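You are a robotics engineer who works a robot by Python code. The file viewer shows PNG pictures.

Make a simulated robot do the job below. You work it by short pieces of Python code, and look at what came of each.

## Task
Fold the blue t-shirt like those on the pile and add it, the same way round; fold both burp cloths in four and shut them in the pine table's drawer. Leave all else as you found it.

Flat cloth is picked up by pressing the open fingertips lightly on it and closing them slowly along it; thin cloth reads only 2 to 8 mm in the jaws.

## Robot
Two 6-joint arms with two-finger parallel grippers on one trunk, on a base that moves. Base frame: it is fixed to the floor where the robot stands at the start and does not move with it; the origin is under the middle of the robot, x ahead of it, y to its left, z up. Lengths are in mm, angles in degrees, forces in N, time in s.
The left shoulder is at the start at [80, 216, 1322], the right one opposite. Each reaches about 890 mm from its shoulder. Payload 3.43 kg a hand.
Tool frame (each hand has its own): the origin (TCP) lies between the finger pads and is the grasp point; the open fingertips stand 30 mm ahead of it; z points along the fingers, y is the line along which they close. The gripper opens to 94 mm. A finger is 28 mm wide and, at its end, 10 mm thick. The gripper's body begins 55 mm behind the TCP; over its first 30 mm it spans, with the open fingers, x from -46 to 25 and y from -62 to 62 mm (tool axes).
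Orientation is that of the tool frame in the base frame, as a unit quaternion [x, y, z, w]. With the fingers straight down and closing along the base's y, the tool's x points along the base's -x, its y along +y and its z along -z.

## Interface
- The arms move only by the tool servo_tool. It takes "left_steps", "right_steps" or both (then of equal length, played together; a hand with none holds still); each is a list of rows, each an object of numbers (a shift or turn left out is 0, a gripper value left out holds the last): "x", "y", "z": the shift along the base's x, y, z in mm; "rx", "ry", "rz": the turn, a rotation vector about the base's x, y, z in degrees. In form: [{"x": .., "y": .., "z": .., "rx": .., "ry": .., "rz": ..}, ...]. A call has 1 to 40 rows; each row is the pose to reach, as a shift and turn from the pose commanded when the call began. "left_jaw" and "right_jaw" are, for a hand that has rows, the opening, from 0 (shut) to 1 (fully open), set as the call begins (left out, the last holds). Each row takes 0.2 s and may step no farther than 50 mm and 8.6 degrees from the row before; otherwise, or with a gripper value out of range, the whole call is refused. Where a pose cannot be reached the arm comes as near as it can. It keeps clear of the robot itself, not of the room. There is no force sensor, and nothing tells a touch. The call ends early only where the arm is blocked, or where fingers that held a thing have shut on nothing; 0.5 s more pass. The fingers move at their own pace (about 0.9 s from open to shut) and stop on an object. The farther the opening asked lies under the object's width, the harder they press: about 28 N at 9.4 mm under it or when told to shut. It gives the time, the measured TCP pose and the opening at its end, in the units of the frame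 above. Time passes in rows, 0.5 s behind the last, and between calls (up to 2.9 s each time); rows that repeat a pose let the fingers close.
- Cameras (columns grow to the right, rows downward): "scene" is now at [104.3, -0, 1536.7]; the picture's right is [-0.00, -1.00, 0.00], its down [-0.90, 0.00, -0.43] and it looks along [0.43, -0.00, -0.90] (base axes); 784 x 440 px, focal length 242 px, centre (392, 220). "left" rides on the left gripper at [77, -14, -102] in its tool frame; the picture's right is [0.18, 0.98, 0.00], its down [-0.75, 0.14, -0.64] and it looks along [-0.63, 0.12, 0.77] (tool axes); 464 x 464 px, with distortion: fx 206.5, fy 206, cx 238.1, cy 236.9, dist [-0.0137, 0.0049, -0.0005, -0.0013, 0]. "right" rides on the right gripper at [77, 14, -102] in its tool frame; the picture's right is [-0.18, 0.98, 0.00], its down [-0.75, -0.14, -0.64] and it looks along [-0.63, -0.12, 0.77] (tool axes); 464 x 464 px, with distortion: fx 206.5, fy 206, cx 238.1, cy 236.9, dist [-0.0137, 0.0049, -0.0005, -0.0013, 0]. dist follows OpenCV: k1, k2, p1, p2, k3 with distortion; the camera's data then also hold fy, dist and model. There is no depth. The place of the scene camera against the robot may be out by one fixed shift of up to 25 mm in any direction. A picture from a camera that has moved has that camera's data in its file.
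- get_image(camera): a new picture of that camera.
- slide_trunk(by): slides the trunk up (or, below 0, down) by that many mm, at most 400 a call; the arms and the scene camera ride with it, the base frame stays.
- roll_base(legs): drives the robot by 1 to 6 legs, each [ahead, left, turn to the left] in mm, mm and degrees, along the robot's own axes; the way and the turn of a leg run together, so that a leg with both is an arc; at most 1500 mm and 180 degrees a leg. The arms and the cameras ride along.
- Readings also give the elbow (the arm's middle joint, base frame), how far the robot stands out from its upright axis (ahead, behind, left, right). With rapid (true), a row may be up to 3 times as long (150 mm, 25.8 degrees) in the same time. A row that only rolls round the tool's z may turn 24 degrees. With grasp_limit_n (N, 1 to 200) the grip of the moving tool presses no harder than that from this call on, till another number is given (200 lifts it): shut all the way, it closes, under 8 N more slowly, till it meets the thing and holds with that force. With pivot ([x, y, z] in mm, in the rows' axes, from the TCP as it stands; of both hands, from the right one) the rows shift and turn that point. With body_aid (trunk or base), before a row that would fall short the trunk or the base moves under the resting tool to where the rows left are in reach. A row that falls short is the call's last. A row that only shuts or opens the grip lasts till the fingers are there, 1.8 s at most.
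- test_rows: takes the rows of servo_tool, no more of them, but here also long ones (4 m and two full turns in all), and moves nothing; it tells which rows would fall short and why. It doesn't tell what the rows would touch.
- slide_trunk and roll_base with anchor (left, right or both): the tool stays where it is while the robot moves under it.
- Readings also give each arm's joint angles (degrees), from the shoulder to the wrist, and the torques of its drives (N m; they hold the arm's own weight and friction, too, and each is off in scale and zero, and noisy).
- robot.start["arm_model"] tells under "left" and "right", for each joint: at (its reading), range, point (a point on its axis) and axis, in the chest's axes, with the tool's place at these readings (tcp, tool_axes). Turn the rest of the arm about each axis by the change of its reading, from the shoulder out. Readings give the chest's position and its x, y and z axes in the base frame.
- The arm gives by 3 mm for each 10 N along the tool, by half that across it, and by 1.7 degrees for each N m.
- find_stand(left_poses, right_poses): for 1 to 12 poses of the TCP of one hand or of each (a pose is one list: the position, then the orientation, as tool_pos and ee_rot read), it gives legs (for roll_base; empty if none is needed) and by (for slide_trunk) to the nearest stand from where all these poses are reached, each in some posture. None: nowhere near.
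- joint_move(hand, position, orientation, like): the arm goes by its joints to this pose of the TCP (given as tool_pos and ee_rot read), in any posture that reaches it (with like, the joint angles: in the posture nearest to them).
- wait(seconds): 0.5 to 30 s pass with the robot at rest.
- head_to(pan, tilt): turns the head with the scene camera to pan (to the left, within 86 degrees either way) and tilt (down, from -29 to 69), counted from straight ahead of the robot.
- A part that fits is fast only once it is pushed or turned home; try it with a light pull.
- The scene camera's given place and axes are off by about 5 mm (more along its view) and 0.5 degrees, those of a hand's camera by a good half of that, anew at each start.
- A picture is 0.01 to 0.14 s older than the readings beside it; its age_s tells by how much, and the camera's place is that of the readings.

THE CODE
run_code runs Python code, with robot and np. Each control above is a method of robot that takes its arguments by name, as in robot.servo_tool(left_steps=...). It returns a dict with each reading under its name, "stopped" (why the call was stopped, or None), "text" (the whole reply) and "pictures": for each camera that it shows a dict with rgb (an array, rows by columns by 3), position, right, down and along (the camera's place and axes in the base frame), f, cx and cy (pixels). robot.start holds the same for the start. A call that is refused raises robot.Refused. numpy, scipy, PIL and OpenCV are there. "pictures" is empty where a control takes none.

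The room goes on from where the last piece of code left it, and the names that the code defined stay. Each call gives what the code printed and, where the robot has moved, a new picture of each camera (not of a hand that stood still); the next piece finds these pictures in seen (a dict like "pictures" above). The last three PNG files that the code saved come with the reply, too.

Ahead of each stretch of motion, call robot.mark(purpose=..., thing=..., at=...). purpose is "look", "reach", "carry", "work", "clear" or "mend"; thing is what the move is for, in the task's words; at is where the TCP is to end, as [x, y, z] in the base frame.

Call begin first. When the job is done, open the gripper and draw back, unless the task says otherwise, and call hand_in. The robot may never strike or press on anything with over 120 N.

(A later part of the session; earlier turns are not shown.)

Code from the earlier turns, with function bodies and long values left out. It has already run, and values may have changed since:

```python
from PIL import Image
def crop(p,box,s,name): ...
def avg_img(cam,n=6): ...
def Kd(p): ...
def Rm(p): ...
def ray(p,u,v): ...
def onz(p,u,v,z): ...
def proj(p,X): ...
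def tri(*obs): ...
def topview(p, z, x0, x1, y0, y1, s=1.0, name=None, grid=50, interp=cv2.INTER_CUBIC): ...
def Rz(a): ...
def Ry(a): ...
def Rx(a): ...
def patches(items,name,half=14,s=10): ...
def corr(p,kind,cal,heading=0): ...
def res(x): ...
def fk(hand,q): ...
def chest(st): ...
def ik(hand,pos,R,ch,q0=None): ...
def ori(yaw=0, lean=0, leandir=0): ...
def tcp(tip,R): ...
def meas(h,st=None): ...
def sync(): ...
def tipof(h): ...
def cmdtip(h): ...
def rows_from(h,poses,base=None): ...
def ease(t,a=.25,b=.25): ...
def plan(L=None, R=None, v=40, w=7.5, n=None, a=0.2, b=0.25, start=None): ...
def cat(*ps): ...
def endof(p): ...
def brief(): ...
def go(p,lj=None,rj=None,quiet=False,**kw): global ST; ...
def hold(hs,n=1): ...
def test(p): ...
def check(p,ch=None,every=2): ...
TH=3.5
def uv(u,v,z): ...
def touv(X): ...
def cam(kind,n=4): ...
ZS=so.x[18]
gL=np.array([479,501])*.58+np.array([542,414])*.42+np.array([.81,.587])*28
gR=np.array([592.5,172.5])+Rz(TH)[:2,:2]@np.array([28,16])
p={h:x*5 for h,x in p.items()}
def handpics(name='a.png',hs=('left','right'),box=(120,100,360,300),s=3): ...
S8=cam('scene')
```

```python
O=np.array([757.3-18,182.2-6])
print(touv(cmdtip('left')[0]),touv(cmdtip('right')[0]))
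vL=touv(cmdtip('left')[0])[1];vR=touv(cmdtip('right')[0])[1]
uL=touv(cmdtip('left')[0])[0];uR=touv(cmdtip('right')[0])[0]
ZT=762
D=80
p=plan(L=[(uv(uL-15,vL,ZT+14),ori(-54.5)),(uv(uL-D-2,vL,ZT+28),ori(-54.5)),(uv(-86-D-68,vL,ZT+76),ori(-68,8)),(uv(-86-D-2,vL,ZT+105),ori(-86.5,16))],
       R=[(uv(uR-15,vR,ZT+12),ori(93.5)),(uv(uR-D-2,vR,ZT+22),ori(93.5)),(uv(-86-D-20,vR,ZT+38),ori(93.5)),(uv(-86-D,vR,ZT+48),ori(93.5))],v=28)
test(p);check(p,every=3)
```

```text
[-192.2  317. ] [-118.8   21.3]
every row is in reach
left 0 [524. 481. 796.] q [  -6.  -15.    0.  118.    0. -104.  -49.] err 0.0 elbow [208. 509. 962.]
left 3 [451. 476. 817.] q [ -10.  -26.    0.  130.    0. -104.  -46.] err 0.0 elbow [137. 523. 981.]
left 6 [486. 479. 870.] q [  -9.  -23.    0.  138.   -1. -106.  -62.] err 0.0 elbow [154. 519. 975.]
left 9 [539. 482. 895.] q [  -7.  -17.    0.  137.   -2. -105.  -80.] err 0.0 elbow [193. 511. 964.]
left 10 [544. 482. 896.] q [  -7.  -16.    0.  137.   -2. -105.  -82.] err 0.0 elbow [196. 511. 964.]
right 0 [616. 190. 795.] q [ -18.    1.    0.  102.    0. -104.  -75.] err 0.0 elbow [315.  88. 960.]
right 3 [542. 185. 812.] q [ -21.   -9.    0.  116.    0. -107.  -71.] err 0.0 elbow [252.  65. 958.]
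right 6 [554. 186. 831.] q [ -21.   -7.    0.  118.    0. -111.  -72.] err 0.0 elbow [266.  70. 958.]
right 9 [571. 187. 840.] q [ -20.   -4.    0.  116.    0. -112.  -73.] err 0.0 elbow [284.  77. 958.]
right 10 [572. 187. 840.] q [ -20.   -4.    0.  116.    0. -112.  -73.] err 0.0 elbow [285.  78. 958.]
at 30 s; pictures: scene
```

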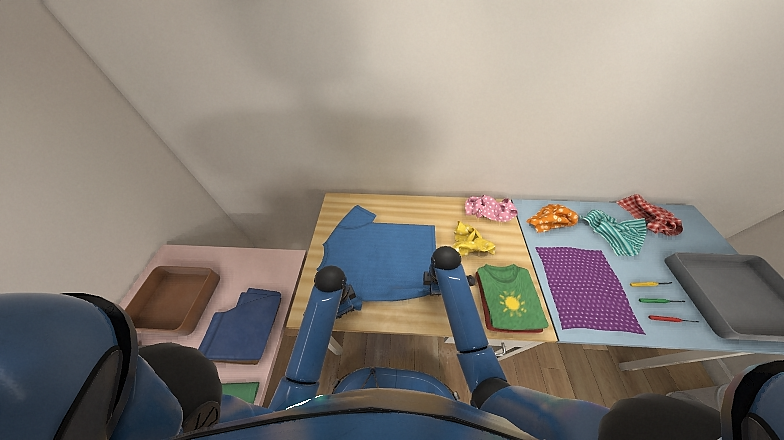

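```python
robot.mark(purpose="work", thing="blue t-shirt", at=[650,488,800])
p=plan(L=[(uv(uL-15,vL,ZT+14),ori(-54.5)),(uv(uL-D-2,vL,ZT+28),ori(-54.5)),(uv(-86-D-68,vL,ZT+76),ori(-68,8)),(uv(-86-D-2,vL,ZT+105),ori(-86.5,16))],
       R=[(uv(uR-15,vR,ZT+12),ori(93.5)),(uv(uR-D-2,vR,ZT+22),ori(93.5)),(uv(-86-D-20,vR,ZT+38),ori(93.5)),(uv(-86-D,vR,ZT+48),ori(93.5))],v=20)
go(p)
S9=cam('scene')
topview(S9,ZS,420,1060,100,700,2,'a.png',grid=50)
```

```text
t 33.2 stopped None chest [188.6, 286.9, 1321.5]
  left tip [552.1 483.1 867. ] cmd [552.3 482.4 867. ] w 3.9 q [-6.6, -16.6, 0.0, 137.1, -1.7, -104.5, -81.6] tq [0.34, 2.7, 0.63, 5.87, -0.03, 0.45, -0.05] elbow [196.0, 511.0, 964.0]
  right tip [572.4 187.5 810. ] cmd [572.3 187.3 810. ] w 3.5 q [-19.6, -4.0, 0.0, 116.5, 0.3, -112.2, -72.5] tq [-0.1, 7.06, 0.1, 6.81, -0.04, -0.01, 0.02] elbow [284.0, 77.0, 958.0]
at 33 s; pictures: scene, right, left, a.png
```

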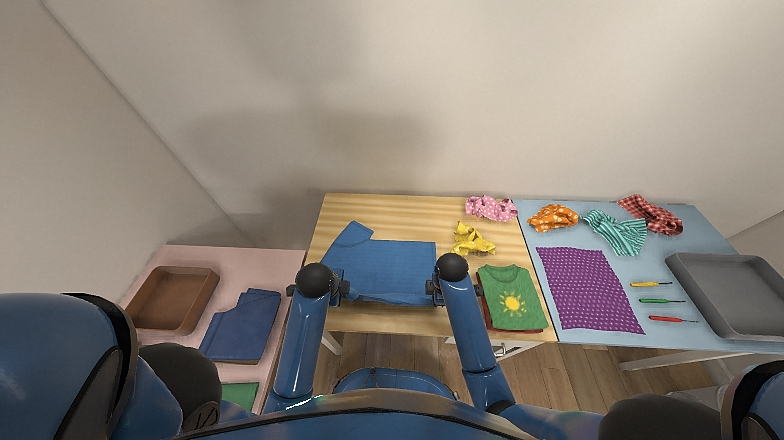

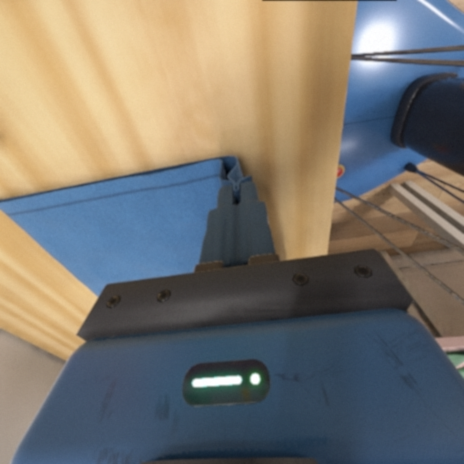

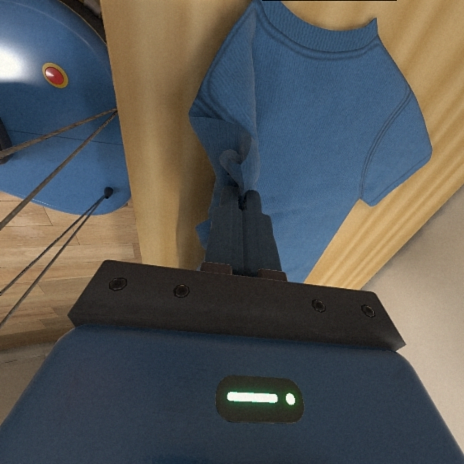

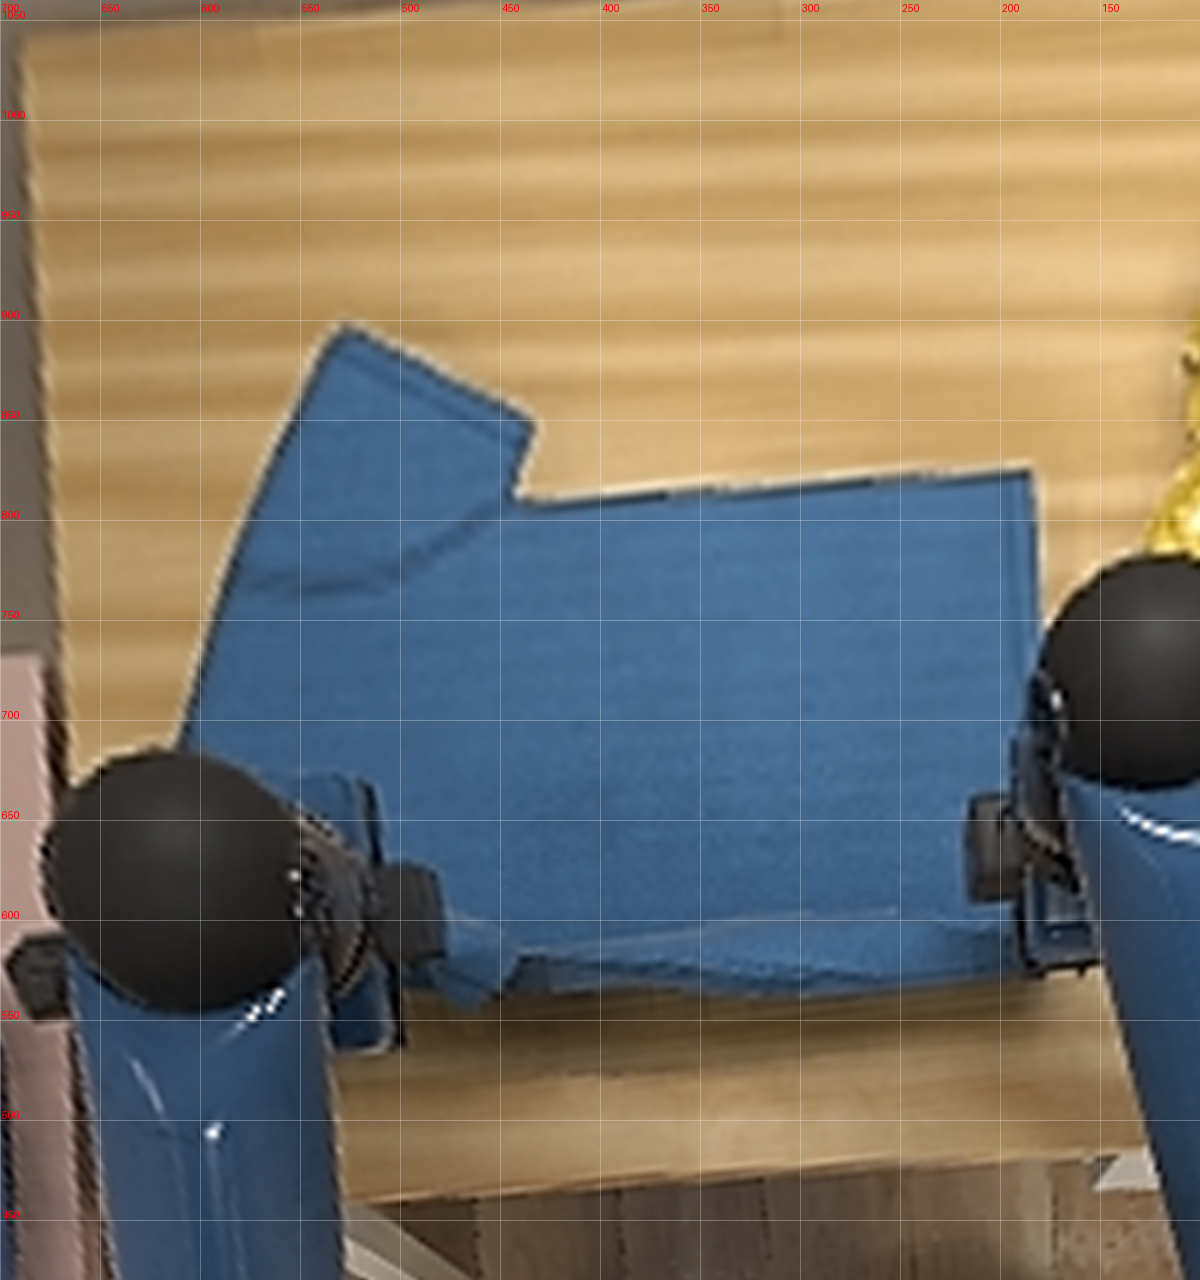

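```python
O=np.array([658.3,174.7]);TH=3.6
print(touv(cmdtip('left')[0]),touv(cmdtip('right')[0]))
vL=touv(cmdtip('left')[0])[1];vR=touv(cmdtip('right')[0])[1]
p=plan(L=[(uv(-88+55,vL,ZT+72),ori(-103,8)),(uv(-88+88,vL,ZT+36),ori(-114,2)),(uv(-88+99,vL,ZT+12),ori(-118.4))],
       R=[(uv(-88+12,vR,ZT+36),ori(93.6)),(uv(-88+20,vR,ZT+23),ori(93.6)),(uv(-88+24,vR,ZT+13),ori(93.6))],v=20)
test(p)
go(p)
S9=cam('scene')
topview(S9,ZS,420,960,100,700,2,'a.png',grid=50)
```

```text
[-86.5 313.7] [-85.  18.]
every row is in reach
t 35.6 stopped None chest [188.6, 286.9, 1321.6]
  left tip [649.7 489.1 774.1] cmd [649.6 488.5 774. ] w 3.5 q [-3.4, 5.2, 0.0, 99.6, 0.0, -104.8, -116.2] tq [0.53, 9.39, 0.68, 6.2, -0.09, 0.0, -0.03] elbow [334.0, 501.0, 964.0]
  right tip [593.8 189.5 775.6] cmd [593.3 188.6 775. ] w 3.5 q [-18.6, -1.9, 0.0, 108.0, 0.3, -105.8, -73.5] tq [-0.03, 8.79, 0.23, 6.58, -0.01, -0.11, 0.0] elbow [296.0, 81.0, 958.0]
at 36 s; pictures: scene, right, left, a.png
```

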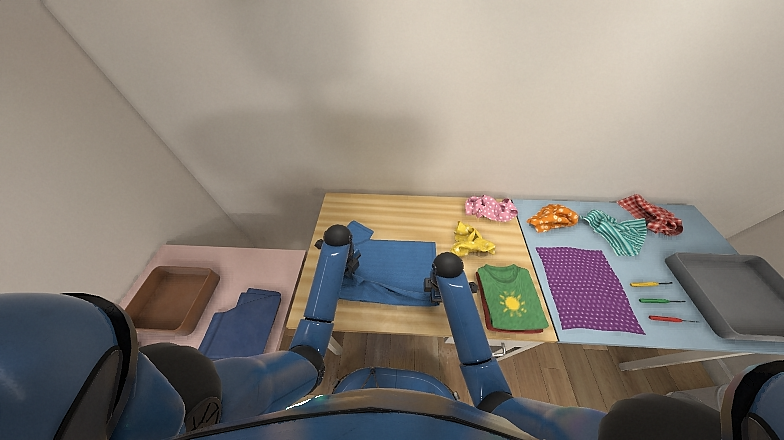

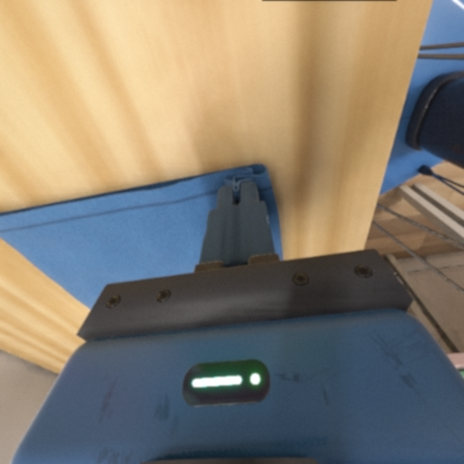

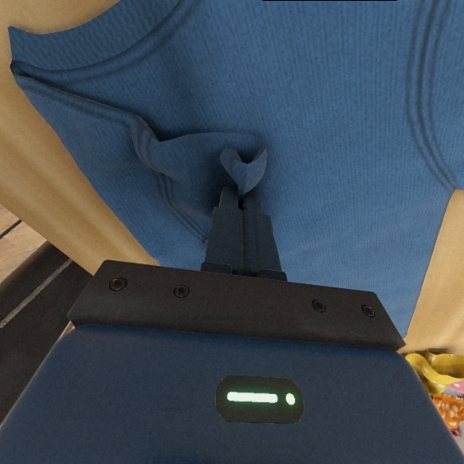

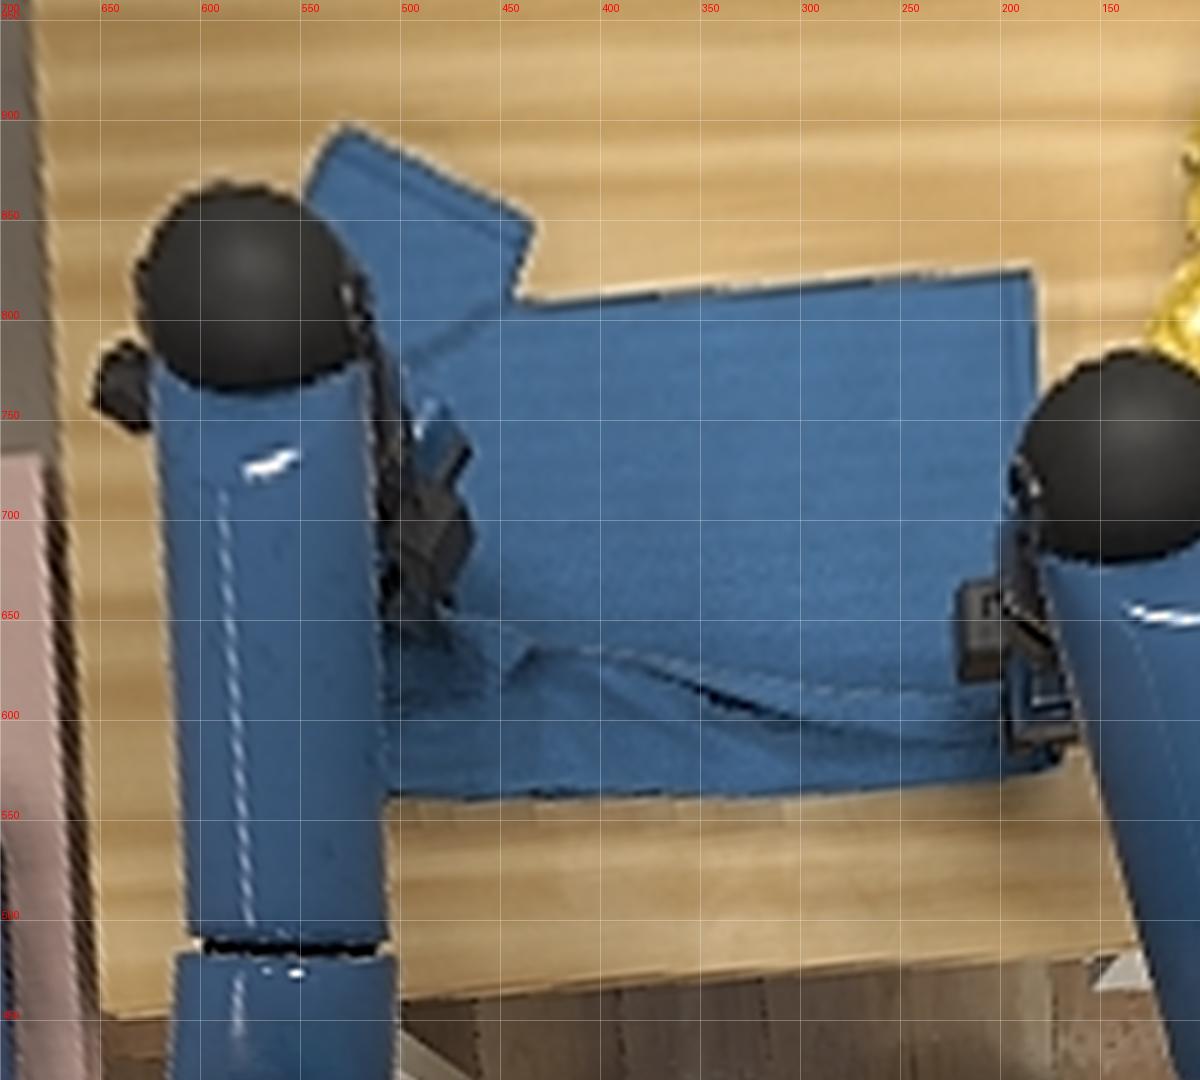

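```python
L9=cam('left');R9=cam('right')
topview(L9,ZS+2,500,800,400,680,3.5,'a.png',grid=20)
crop(L9,(0,0,330,300),4,'b.png')
crop(R9,(150,120,330,260),6,'c.png')
for v in(0,200,300,400,430): print(v,uv(-88,v,0))
```

```text
0 [570.5 169.2   0. ]
200 [557.9 368.8   0. ]
300 [551.6 468.6   0. ]
400 [545.4 568.4   0. ]
430 [543.5 598.3   0. ]
at 36 s; pictures: a.png, b.png, c.png
```

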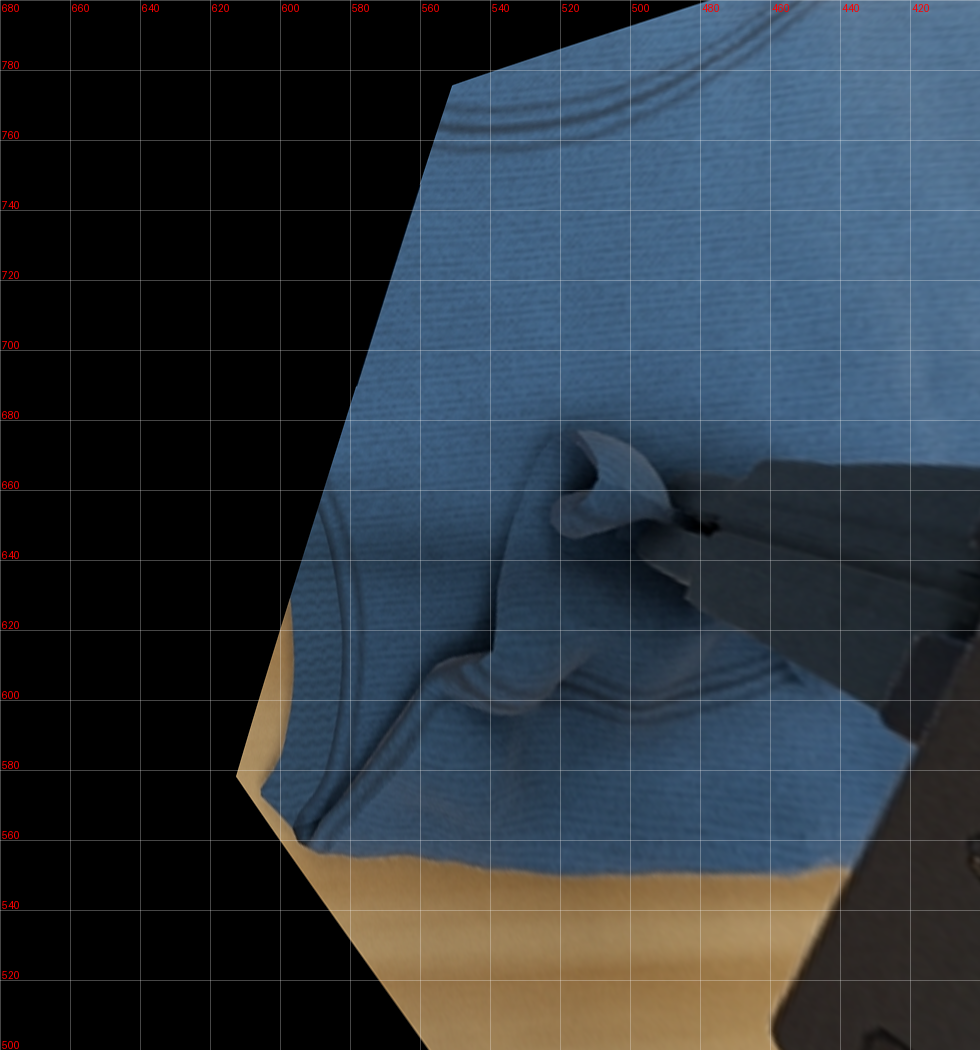

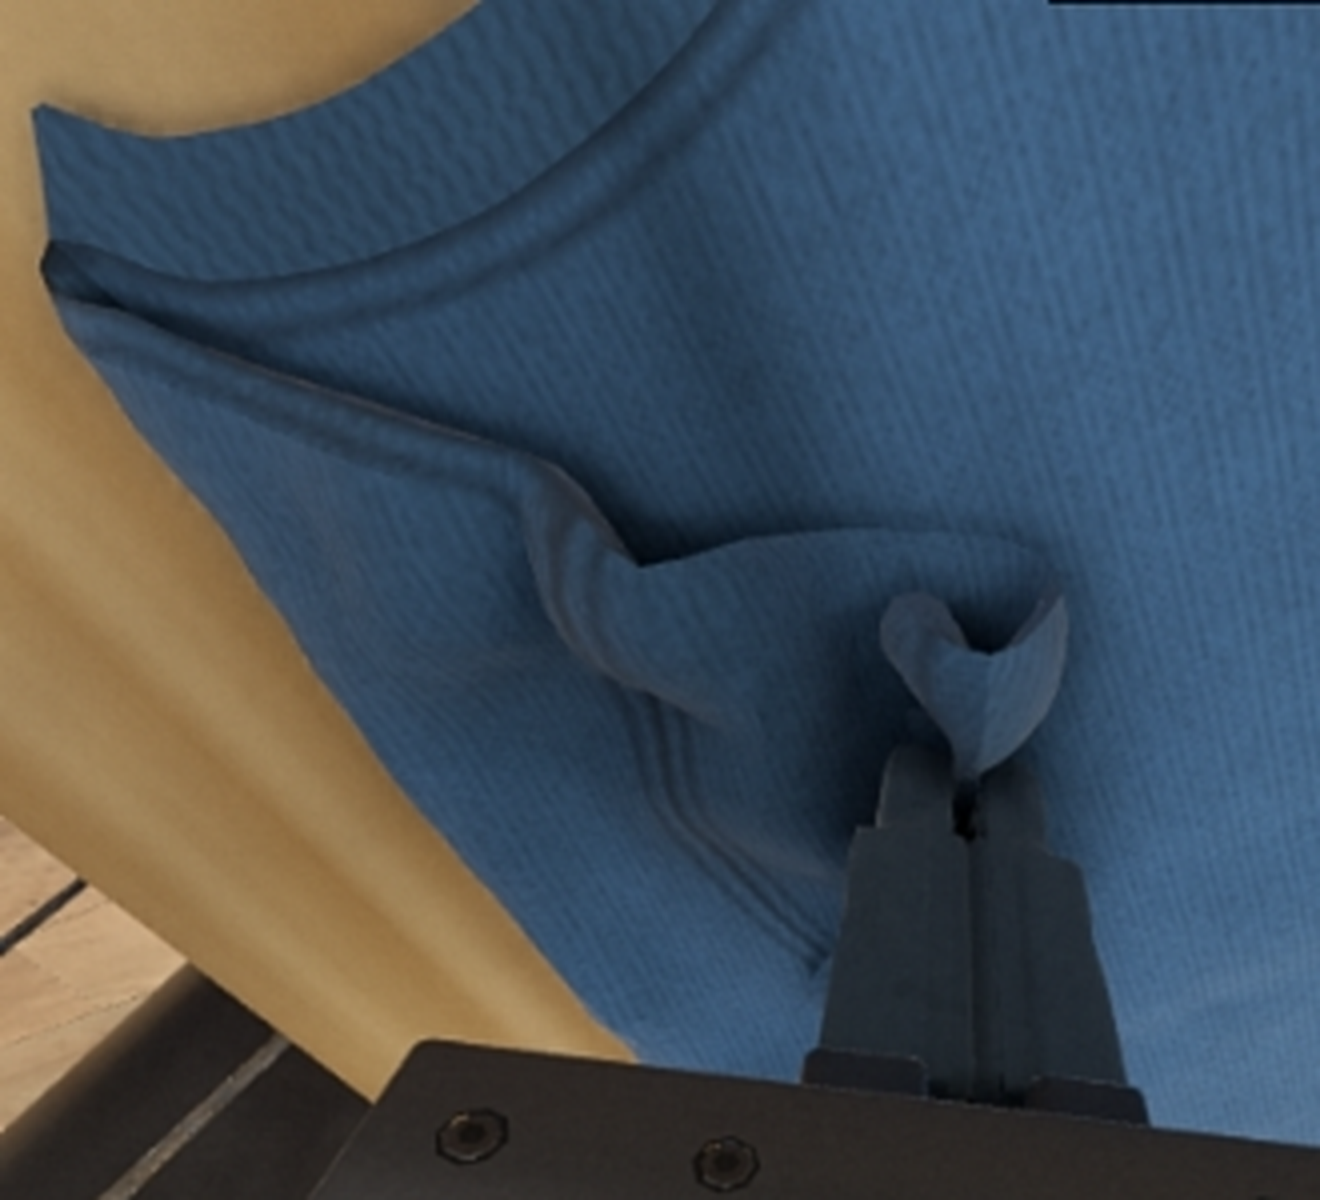

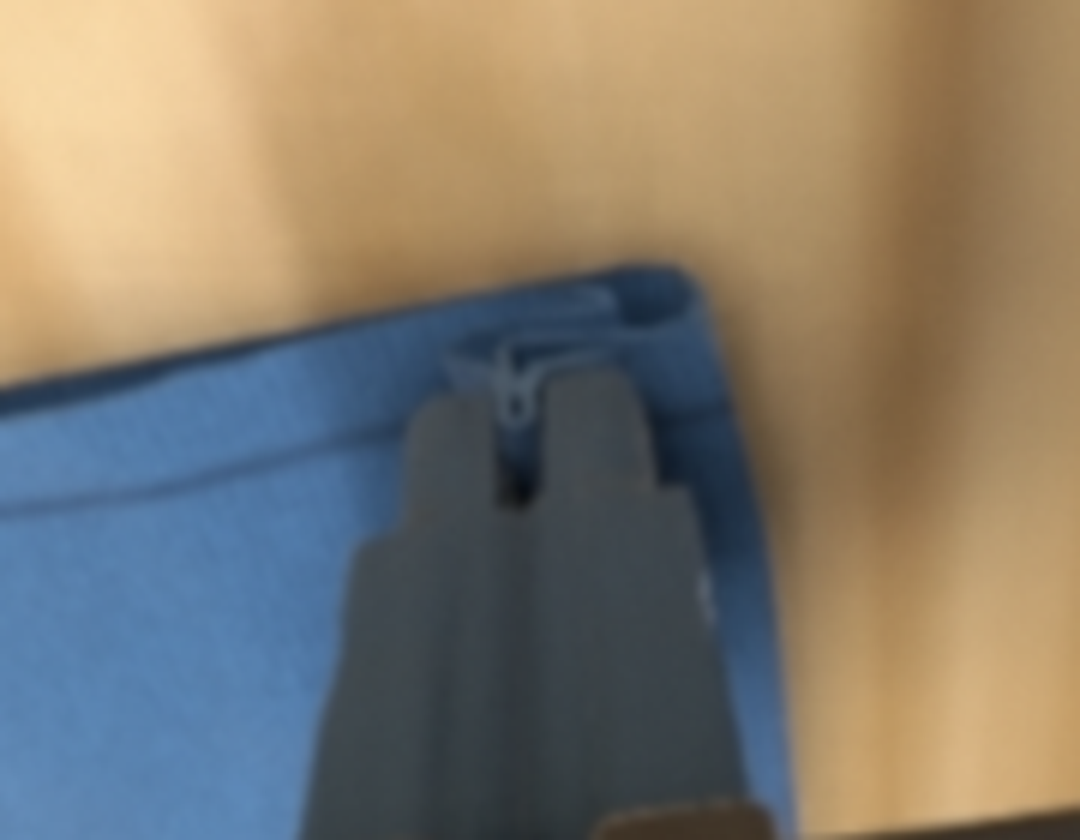

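```python
p=plan(L=[(uv(24,vL-2,ZT+12),ori(-118.4))],R=[(uv(-53,vR,ZT+12),ori(93.6))],n=3)
go(p,quiet=True)
robot.mark(purpose="reach", thing="blue t-shirt", at=[854,500,791])
gL=np.array([898,527])*.6+np.array([848,433])*.4+26*np.array([-.883,.47])
gR=np.array([824,185])+Rz(TH)[:2,:2]@np.array([-26,16])
pa=plan(L=[(uv(27,vL-2,ZT+13),ori(-118.4))],R=[(uv(-50,vR,ZT+13),ori(93.6))],n=3)
pb=plan(L=[(uv(62,vL-10,ZT+16),ori(-118.4)),(uv(110,vL-6,ZT+34),ori(-118.4)),(np.r_[gL,ZT+20],ori(-118))],
        R=[(uv(-10,vR,ZT+15),ori(93.6)),(uv(50,vR,ZT+32),ori(93.6)),(np.r_[gR,ZT+20],ori(93.6))],v=28,start=endof(pa))
p=cat(pa,pb);test(p)
go(p,lj=40,rj=40)
S10=cam('scene');L10=cam('left');R10=cam('right')
topview(S10,ZS,420,960,100,700,2,'a.png',grid=50)
topview(L10,ZS,700,960,380,640,3,'b.png',grid=20)
topview(R10,ZS,560,860,120,380,3,'c.png',grid=20)
```

```text
every row is in reach
t 40.4 stopped None chest [188.6, 287.0, 1321.5]
  left tip [854.4 502.  782.6] cmd [855.  501.6 782. ] w 39.8 q [-1.4, 43.7, 0.0, 40.8, 0.0, -84.3, -117.7] tq [0.49, 19.76, 0.83, 5.99, -0.03, -0.18, 0.03] elbow [541.0, 503.0, 1085.0]
  right tip [797.5 199.5 782.1] cmd [797.  199.3 782. ] w 39.8 q [-12.3, 31.2, 0.0, 63.0, 0.3, -94.0, -80.4] tq [-0.23, 18.06, -0.01, 7.23, -0.02, -0.02, 0.0] elbow [486.0, 124.0, 1031.1]
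at 40 s; pictures: scene, right, left, a.png, b.png, c.png
```

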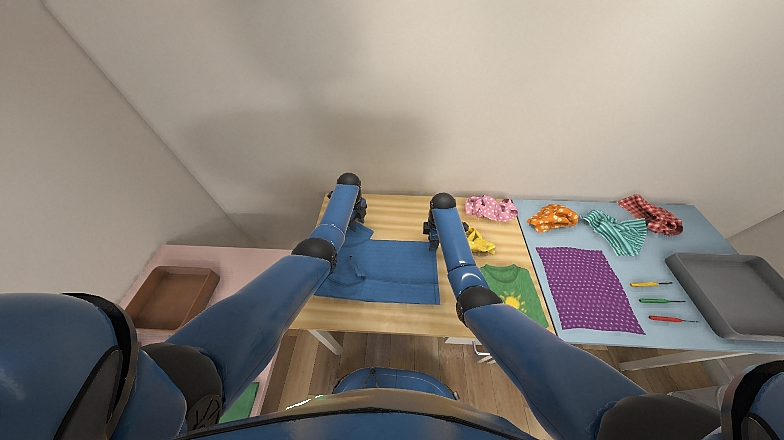

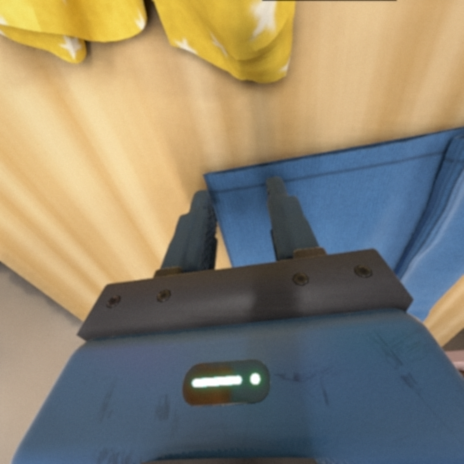

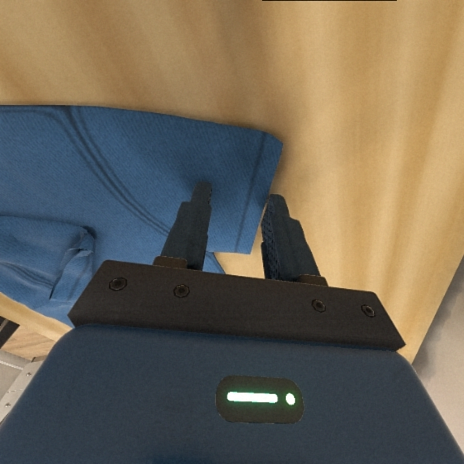

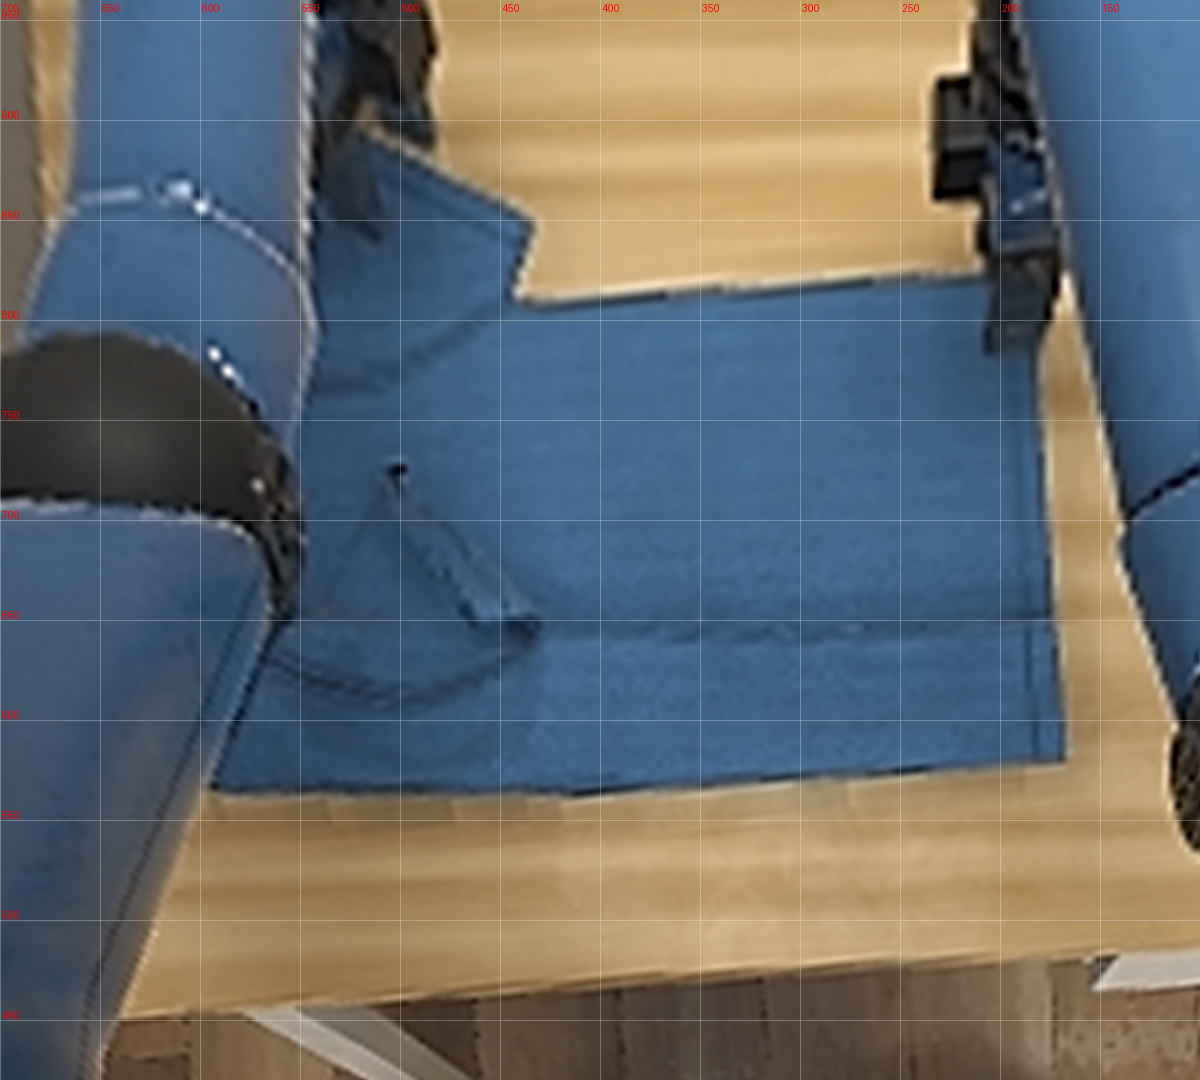

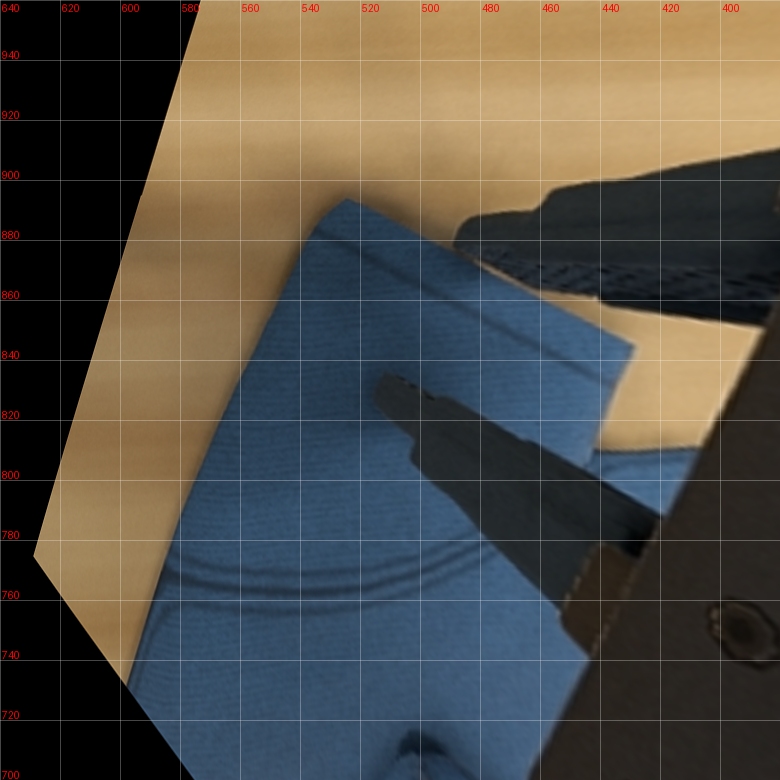

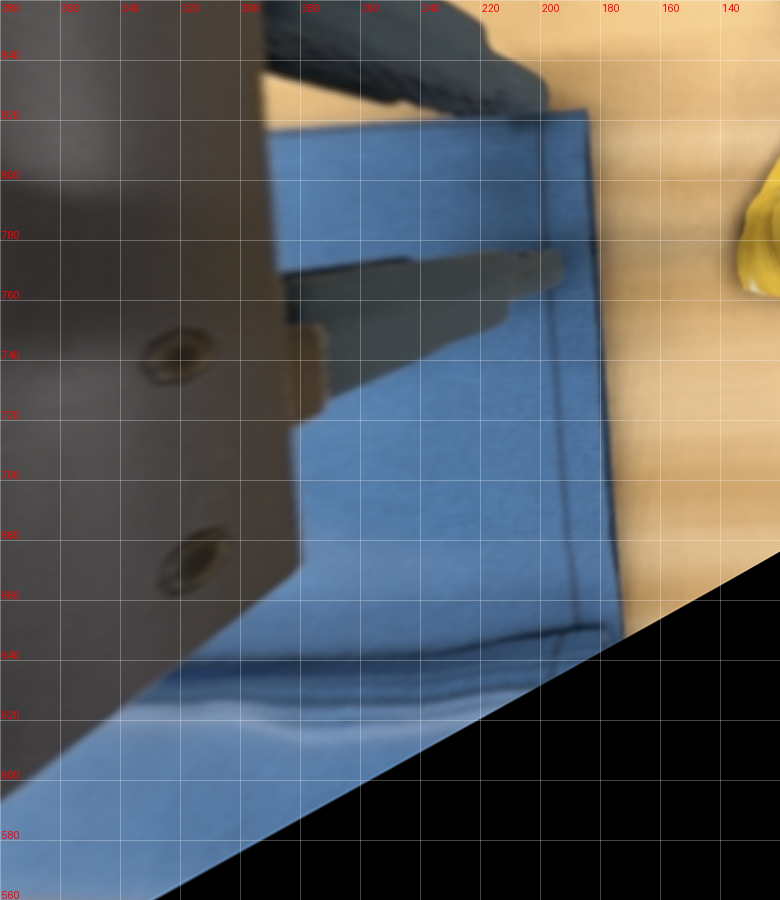

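```python
gL=np.array([894,524.5])*.6+np.array([845,428.5])*.4+26*np.array([-.89,.455])
gR=np.array([823.5,184.5])+Rz(TH)[:2,:2]@np.array([-26,15])
p=plan(L=[(np.r_[gL,768],ori(-117.5)),(np.r_[gL,760.2],ori(-117.5))],R=[(np.r_[gR,768],ori(93.6)),(np.r_[gR,760.2],ori(93.6))],v=9,b=.6)
test(p)
go(p)
```

```text
every row is in reach
t 41.6 stopped None chest [187.6, 286.8, 1321.7]
  left tip [851.3 497.9 762.6] cmd [851.3 497.9 760.2] w 39.8 q [-1.8, 44.4, 0.0, 35.5, 0.0, -79.7, -116.8] tq [0.19, 16.9, 0.32, 4.3, 0.0, -0.4, 0.08] elbow [544.0, 501.0, 1089.0]
  right tip [797.2 198.1 762.5] cmd [796.6 197.8 760.2] w 39.4 q [-12.1, 31.5, 0.0, 58.9, 0.3, -90.2, -80.6] tq [-0.08, 17.13, 0.07, 5.39, -0.02, -0.03, 0.0] elbow [488.0, 124.0, 1032.0]
at 42 s; pictures: scene, right, left
```

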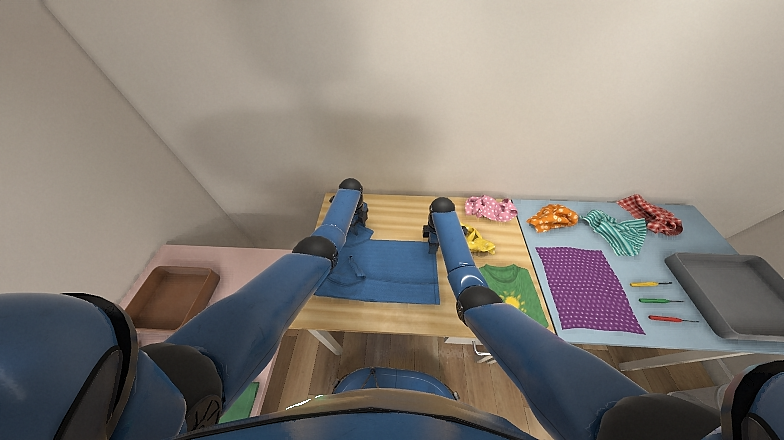

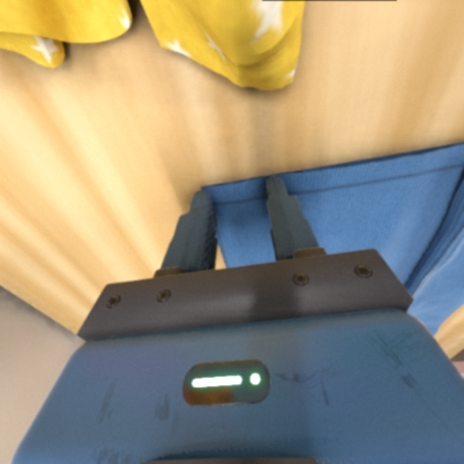

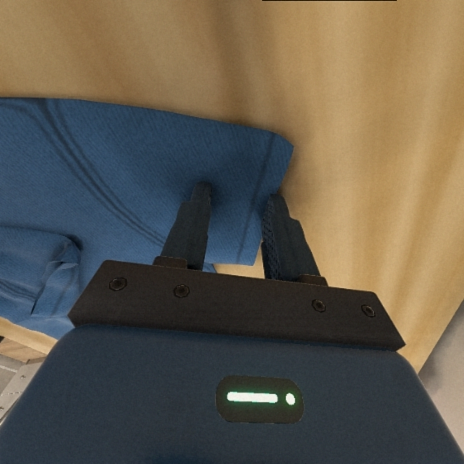

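```python
go(hold(('left','right'),3),lj=0,rj=0,grasp_limit_n=25)
handpics('b.png')
S11=cam('scene')
topview(S11,ZS,420,960,100,700,2,'a.png',grid=50)
```

```text
t 43.7 stopped None chest [187.5, 286.9, 1321.6]
  left tip [851.1 498.1 762.6] cmd [851.3 497.9 760.2] w 3.5 q [-1.7, 44.8, 0.0, 34.9, 0.0, -79.6, -116.8] tq [0.55, 17.93, 0.46, 4.41, -0.03, 0.09, -0.03] elbow [546.0, 501.0, 1091.0]
  right tip [797.1 197.9 762.4] cmd [796.6 197.8 760.2] w 4.3 q [-12.2, 31.6, 0.0, 58.7, 0.1, -90.2, -80.3] tq [-0.11, 16.72, 0.04, 5.68, -0.04, 0.04, 0.03] elbow [488.0, 124.0, 1032.0]
at 44 s; pictures: scene, right, left, b.png, a.png
```

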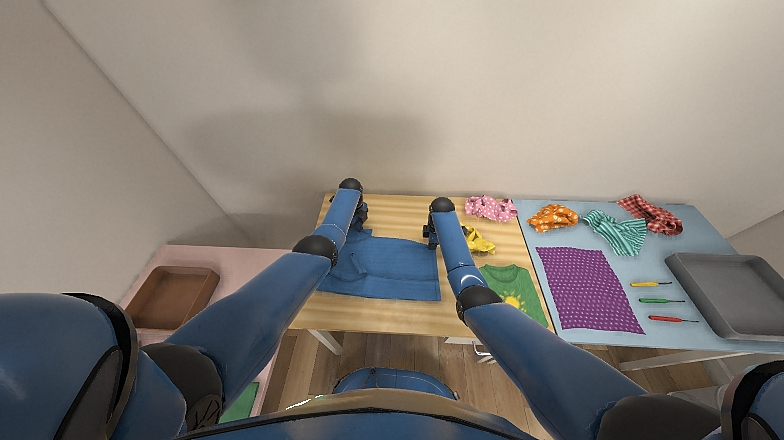

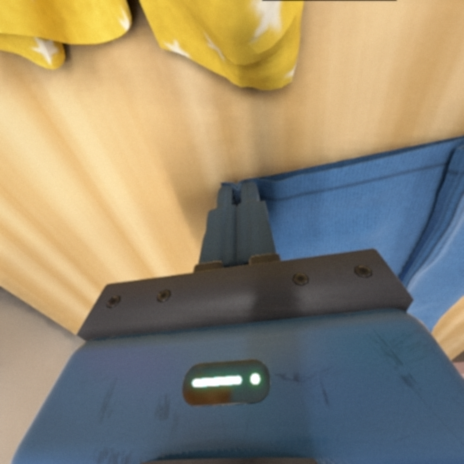

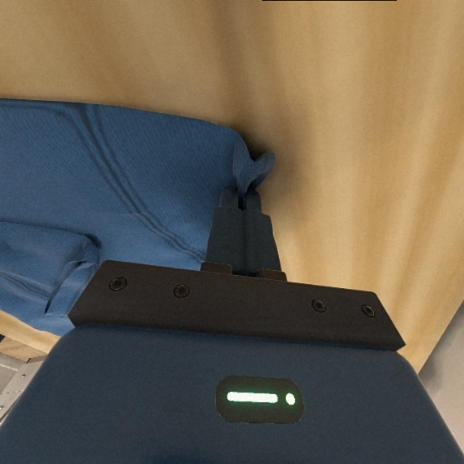

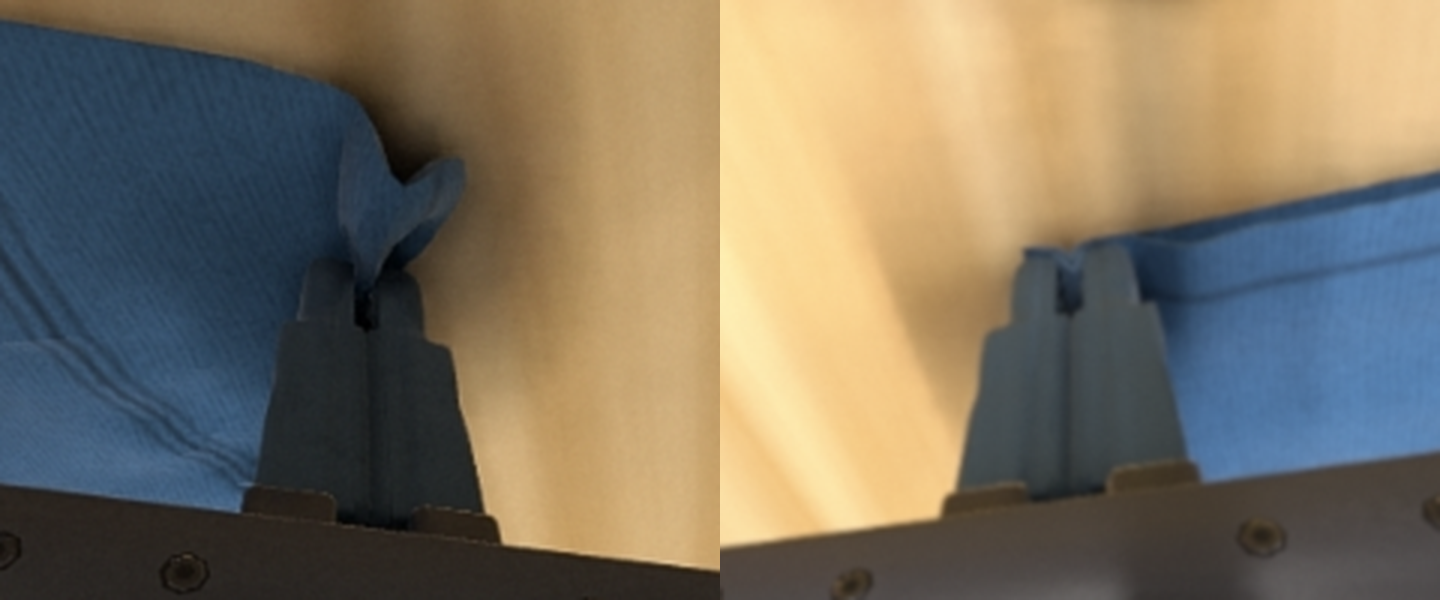

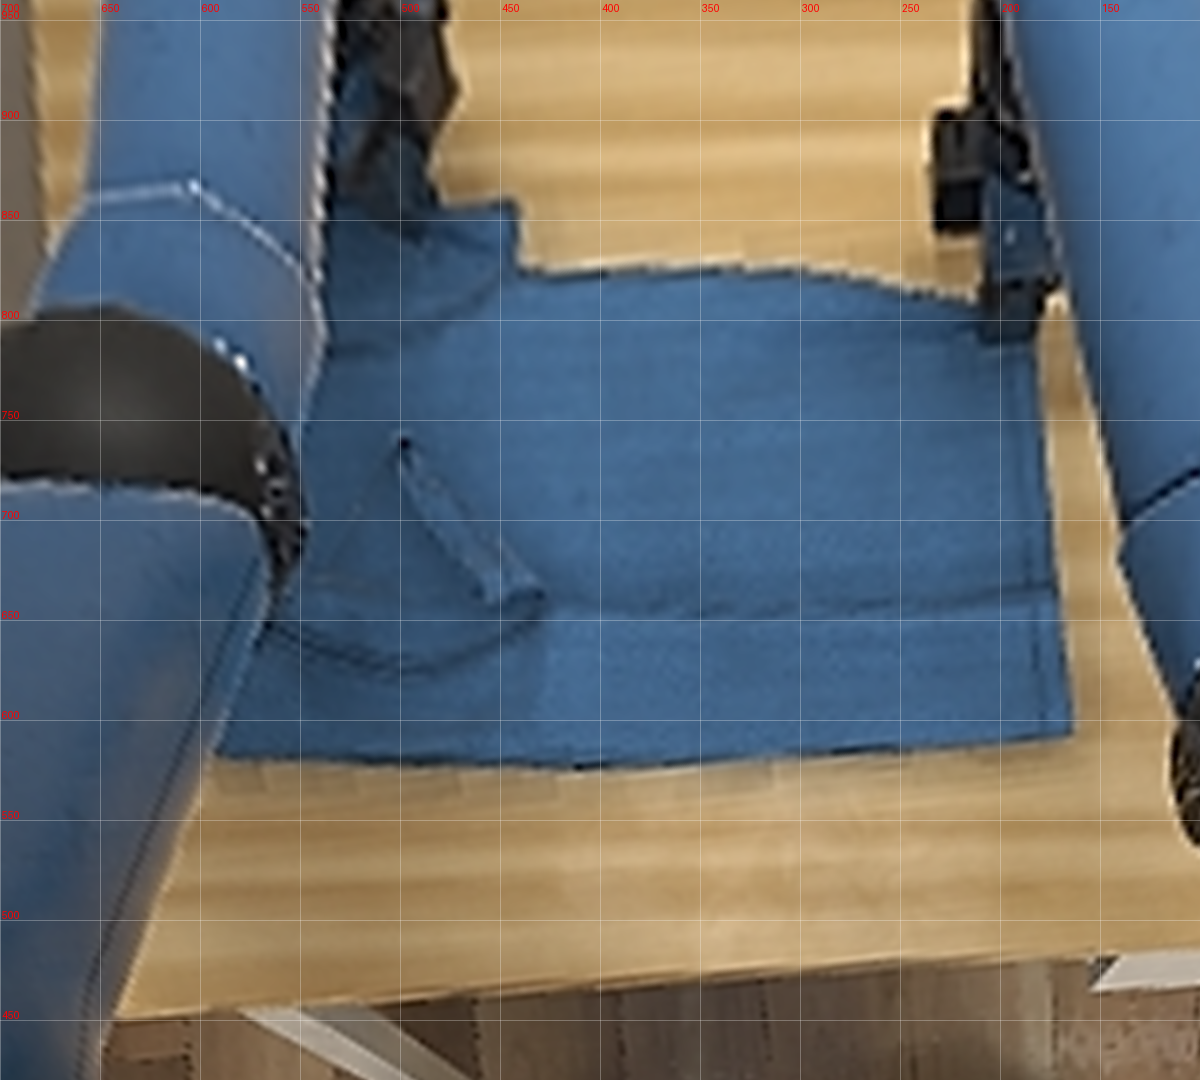

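```python
O=np.array([672,171.5]);TH=3.4
uL,vL=touv(cmdtip('left')[0]);uR,vR=touv(cmdtip('right')[0]);print(uL,vL,uR,vR)
robot.mark(purpose="work", thing="blue t-shirt", at=[657,487,808])
F=98
p=plan(L=[(uv(uL-8,vL,ZT+30),ori(-115)),(uv(F+58,vL,ZT+72),ori(-104,4)),(uv(F-4,vL,ZT+90),ori(-86.6,13)),(uv(F-58,vL,ZT+62),ori(-70,12)),(uv(4,vL,ZT+20),ori(-56,8))],
       R=[(uv(uR-2,vR,ZT+14),ori(93.4)),(uv(F+14,vR,ZT+30),ori(93.4)),(uv(F-2,vR,ZT+36),ori(93.4)),(uv(F-17,vR,ZT+29),ori(93.4,4)),(uv(69,vR,ZT+17),ori(93.4,8))],v=22)
test(p)
go(p)
S12=cam('scene');L12=cam('left');R12=cam('right')
topview(S12,ZS+2,500,860,100,700,2,'a.png',grid=50)
topview(L12,ZS+2,540,840,400,680,3.5,'b.png',grid=20)
topview(R12,ZS+2,600,840,120,380,3.5,'c.png',grid=20)
```

```text
198.3038510800153 315.2241665019278 125.95211541660703 18.901353844321807
every row is in reach
t 47.4 stopped None chest [188.8, 286.9, 1321.5]
  left tip [657.  486.1 782. ] cmd [657.3 486.4 782. ] w 3.5 q [-4.0, 1.3, 0.0, 105.2, -0.4, -98.5, -53.3] tq [1.0, 9.48, 0.37, 5.7, 0.06, 0.01, 0.08] elbow [309.0, 502.0, 960.0]
  right tip [740.1 195.  779.3] cmd [739.8 194.5 779. ] w 4.3 q [-14.5, 15.6, 0.0, 86.4, -2.1, -94.3, -78.0] tq [0.42, 14.16, 0.05, 7.25, -0.05, 0.04, -0.02] elbow [401.0, 109.0, 983.0]
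at 47 s; pictures: scene, right, left, a.png, b.png, c.png
```

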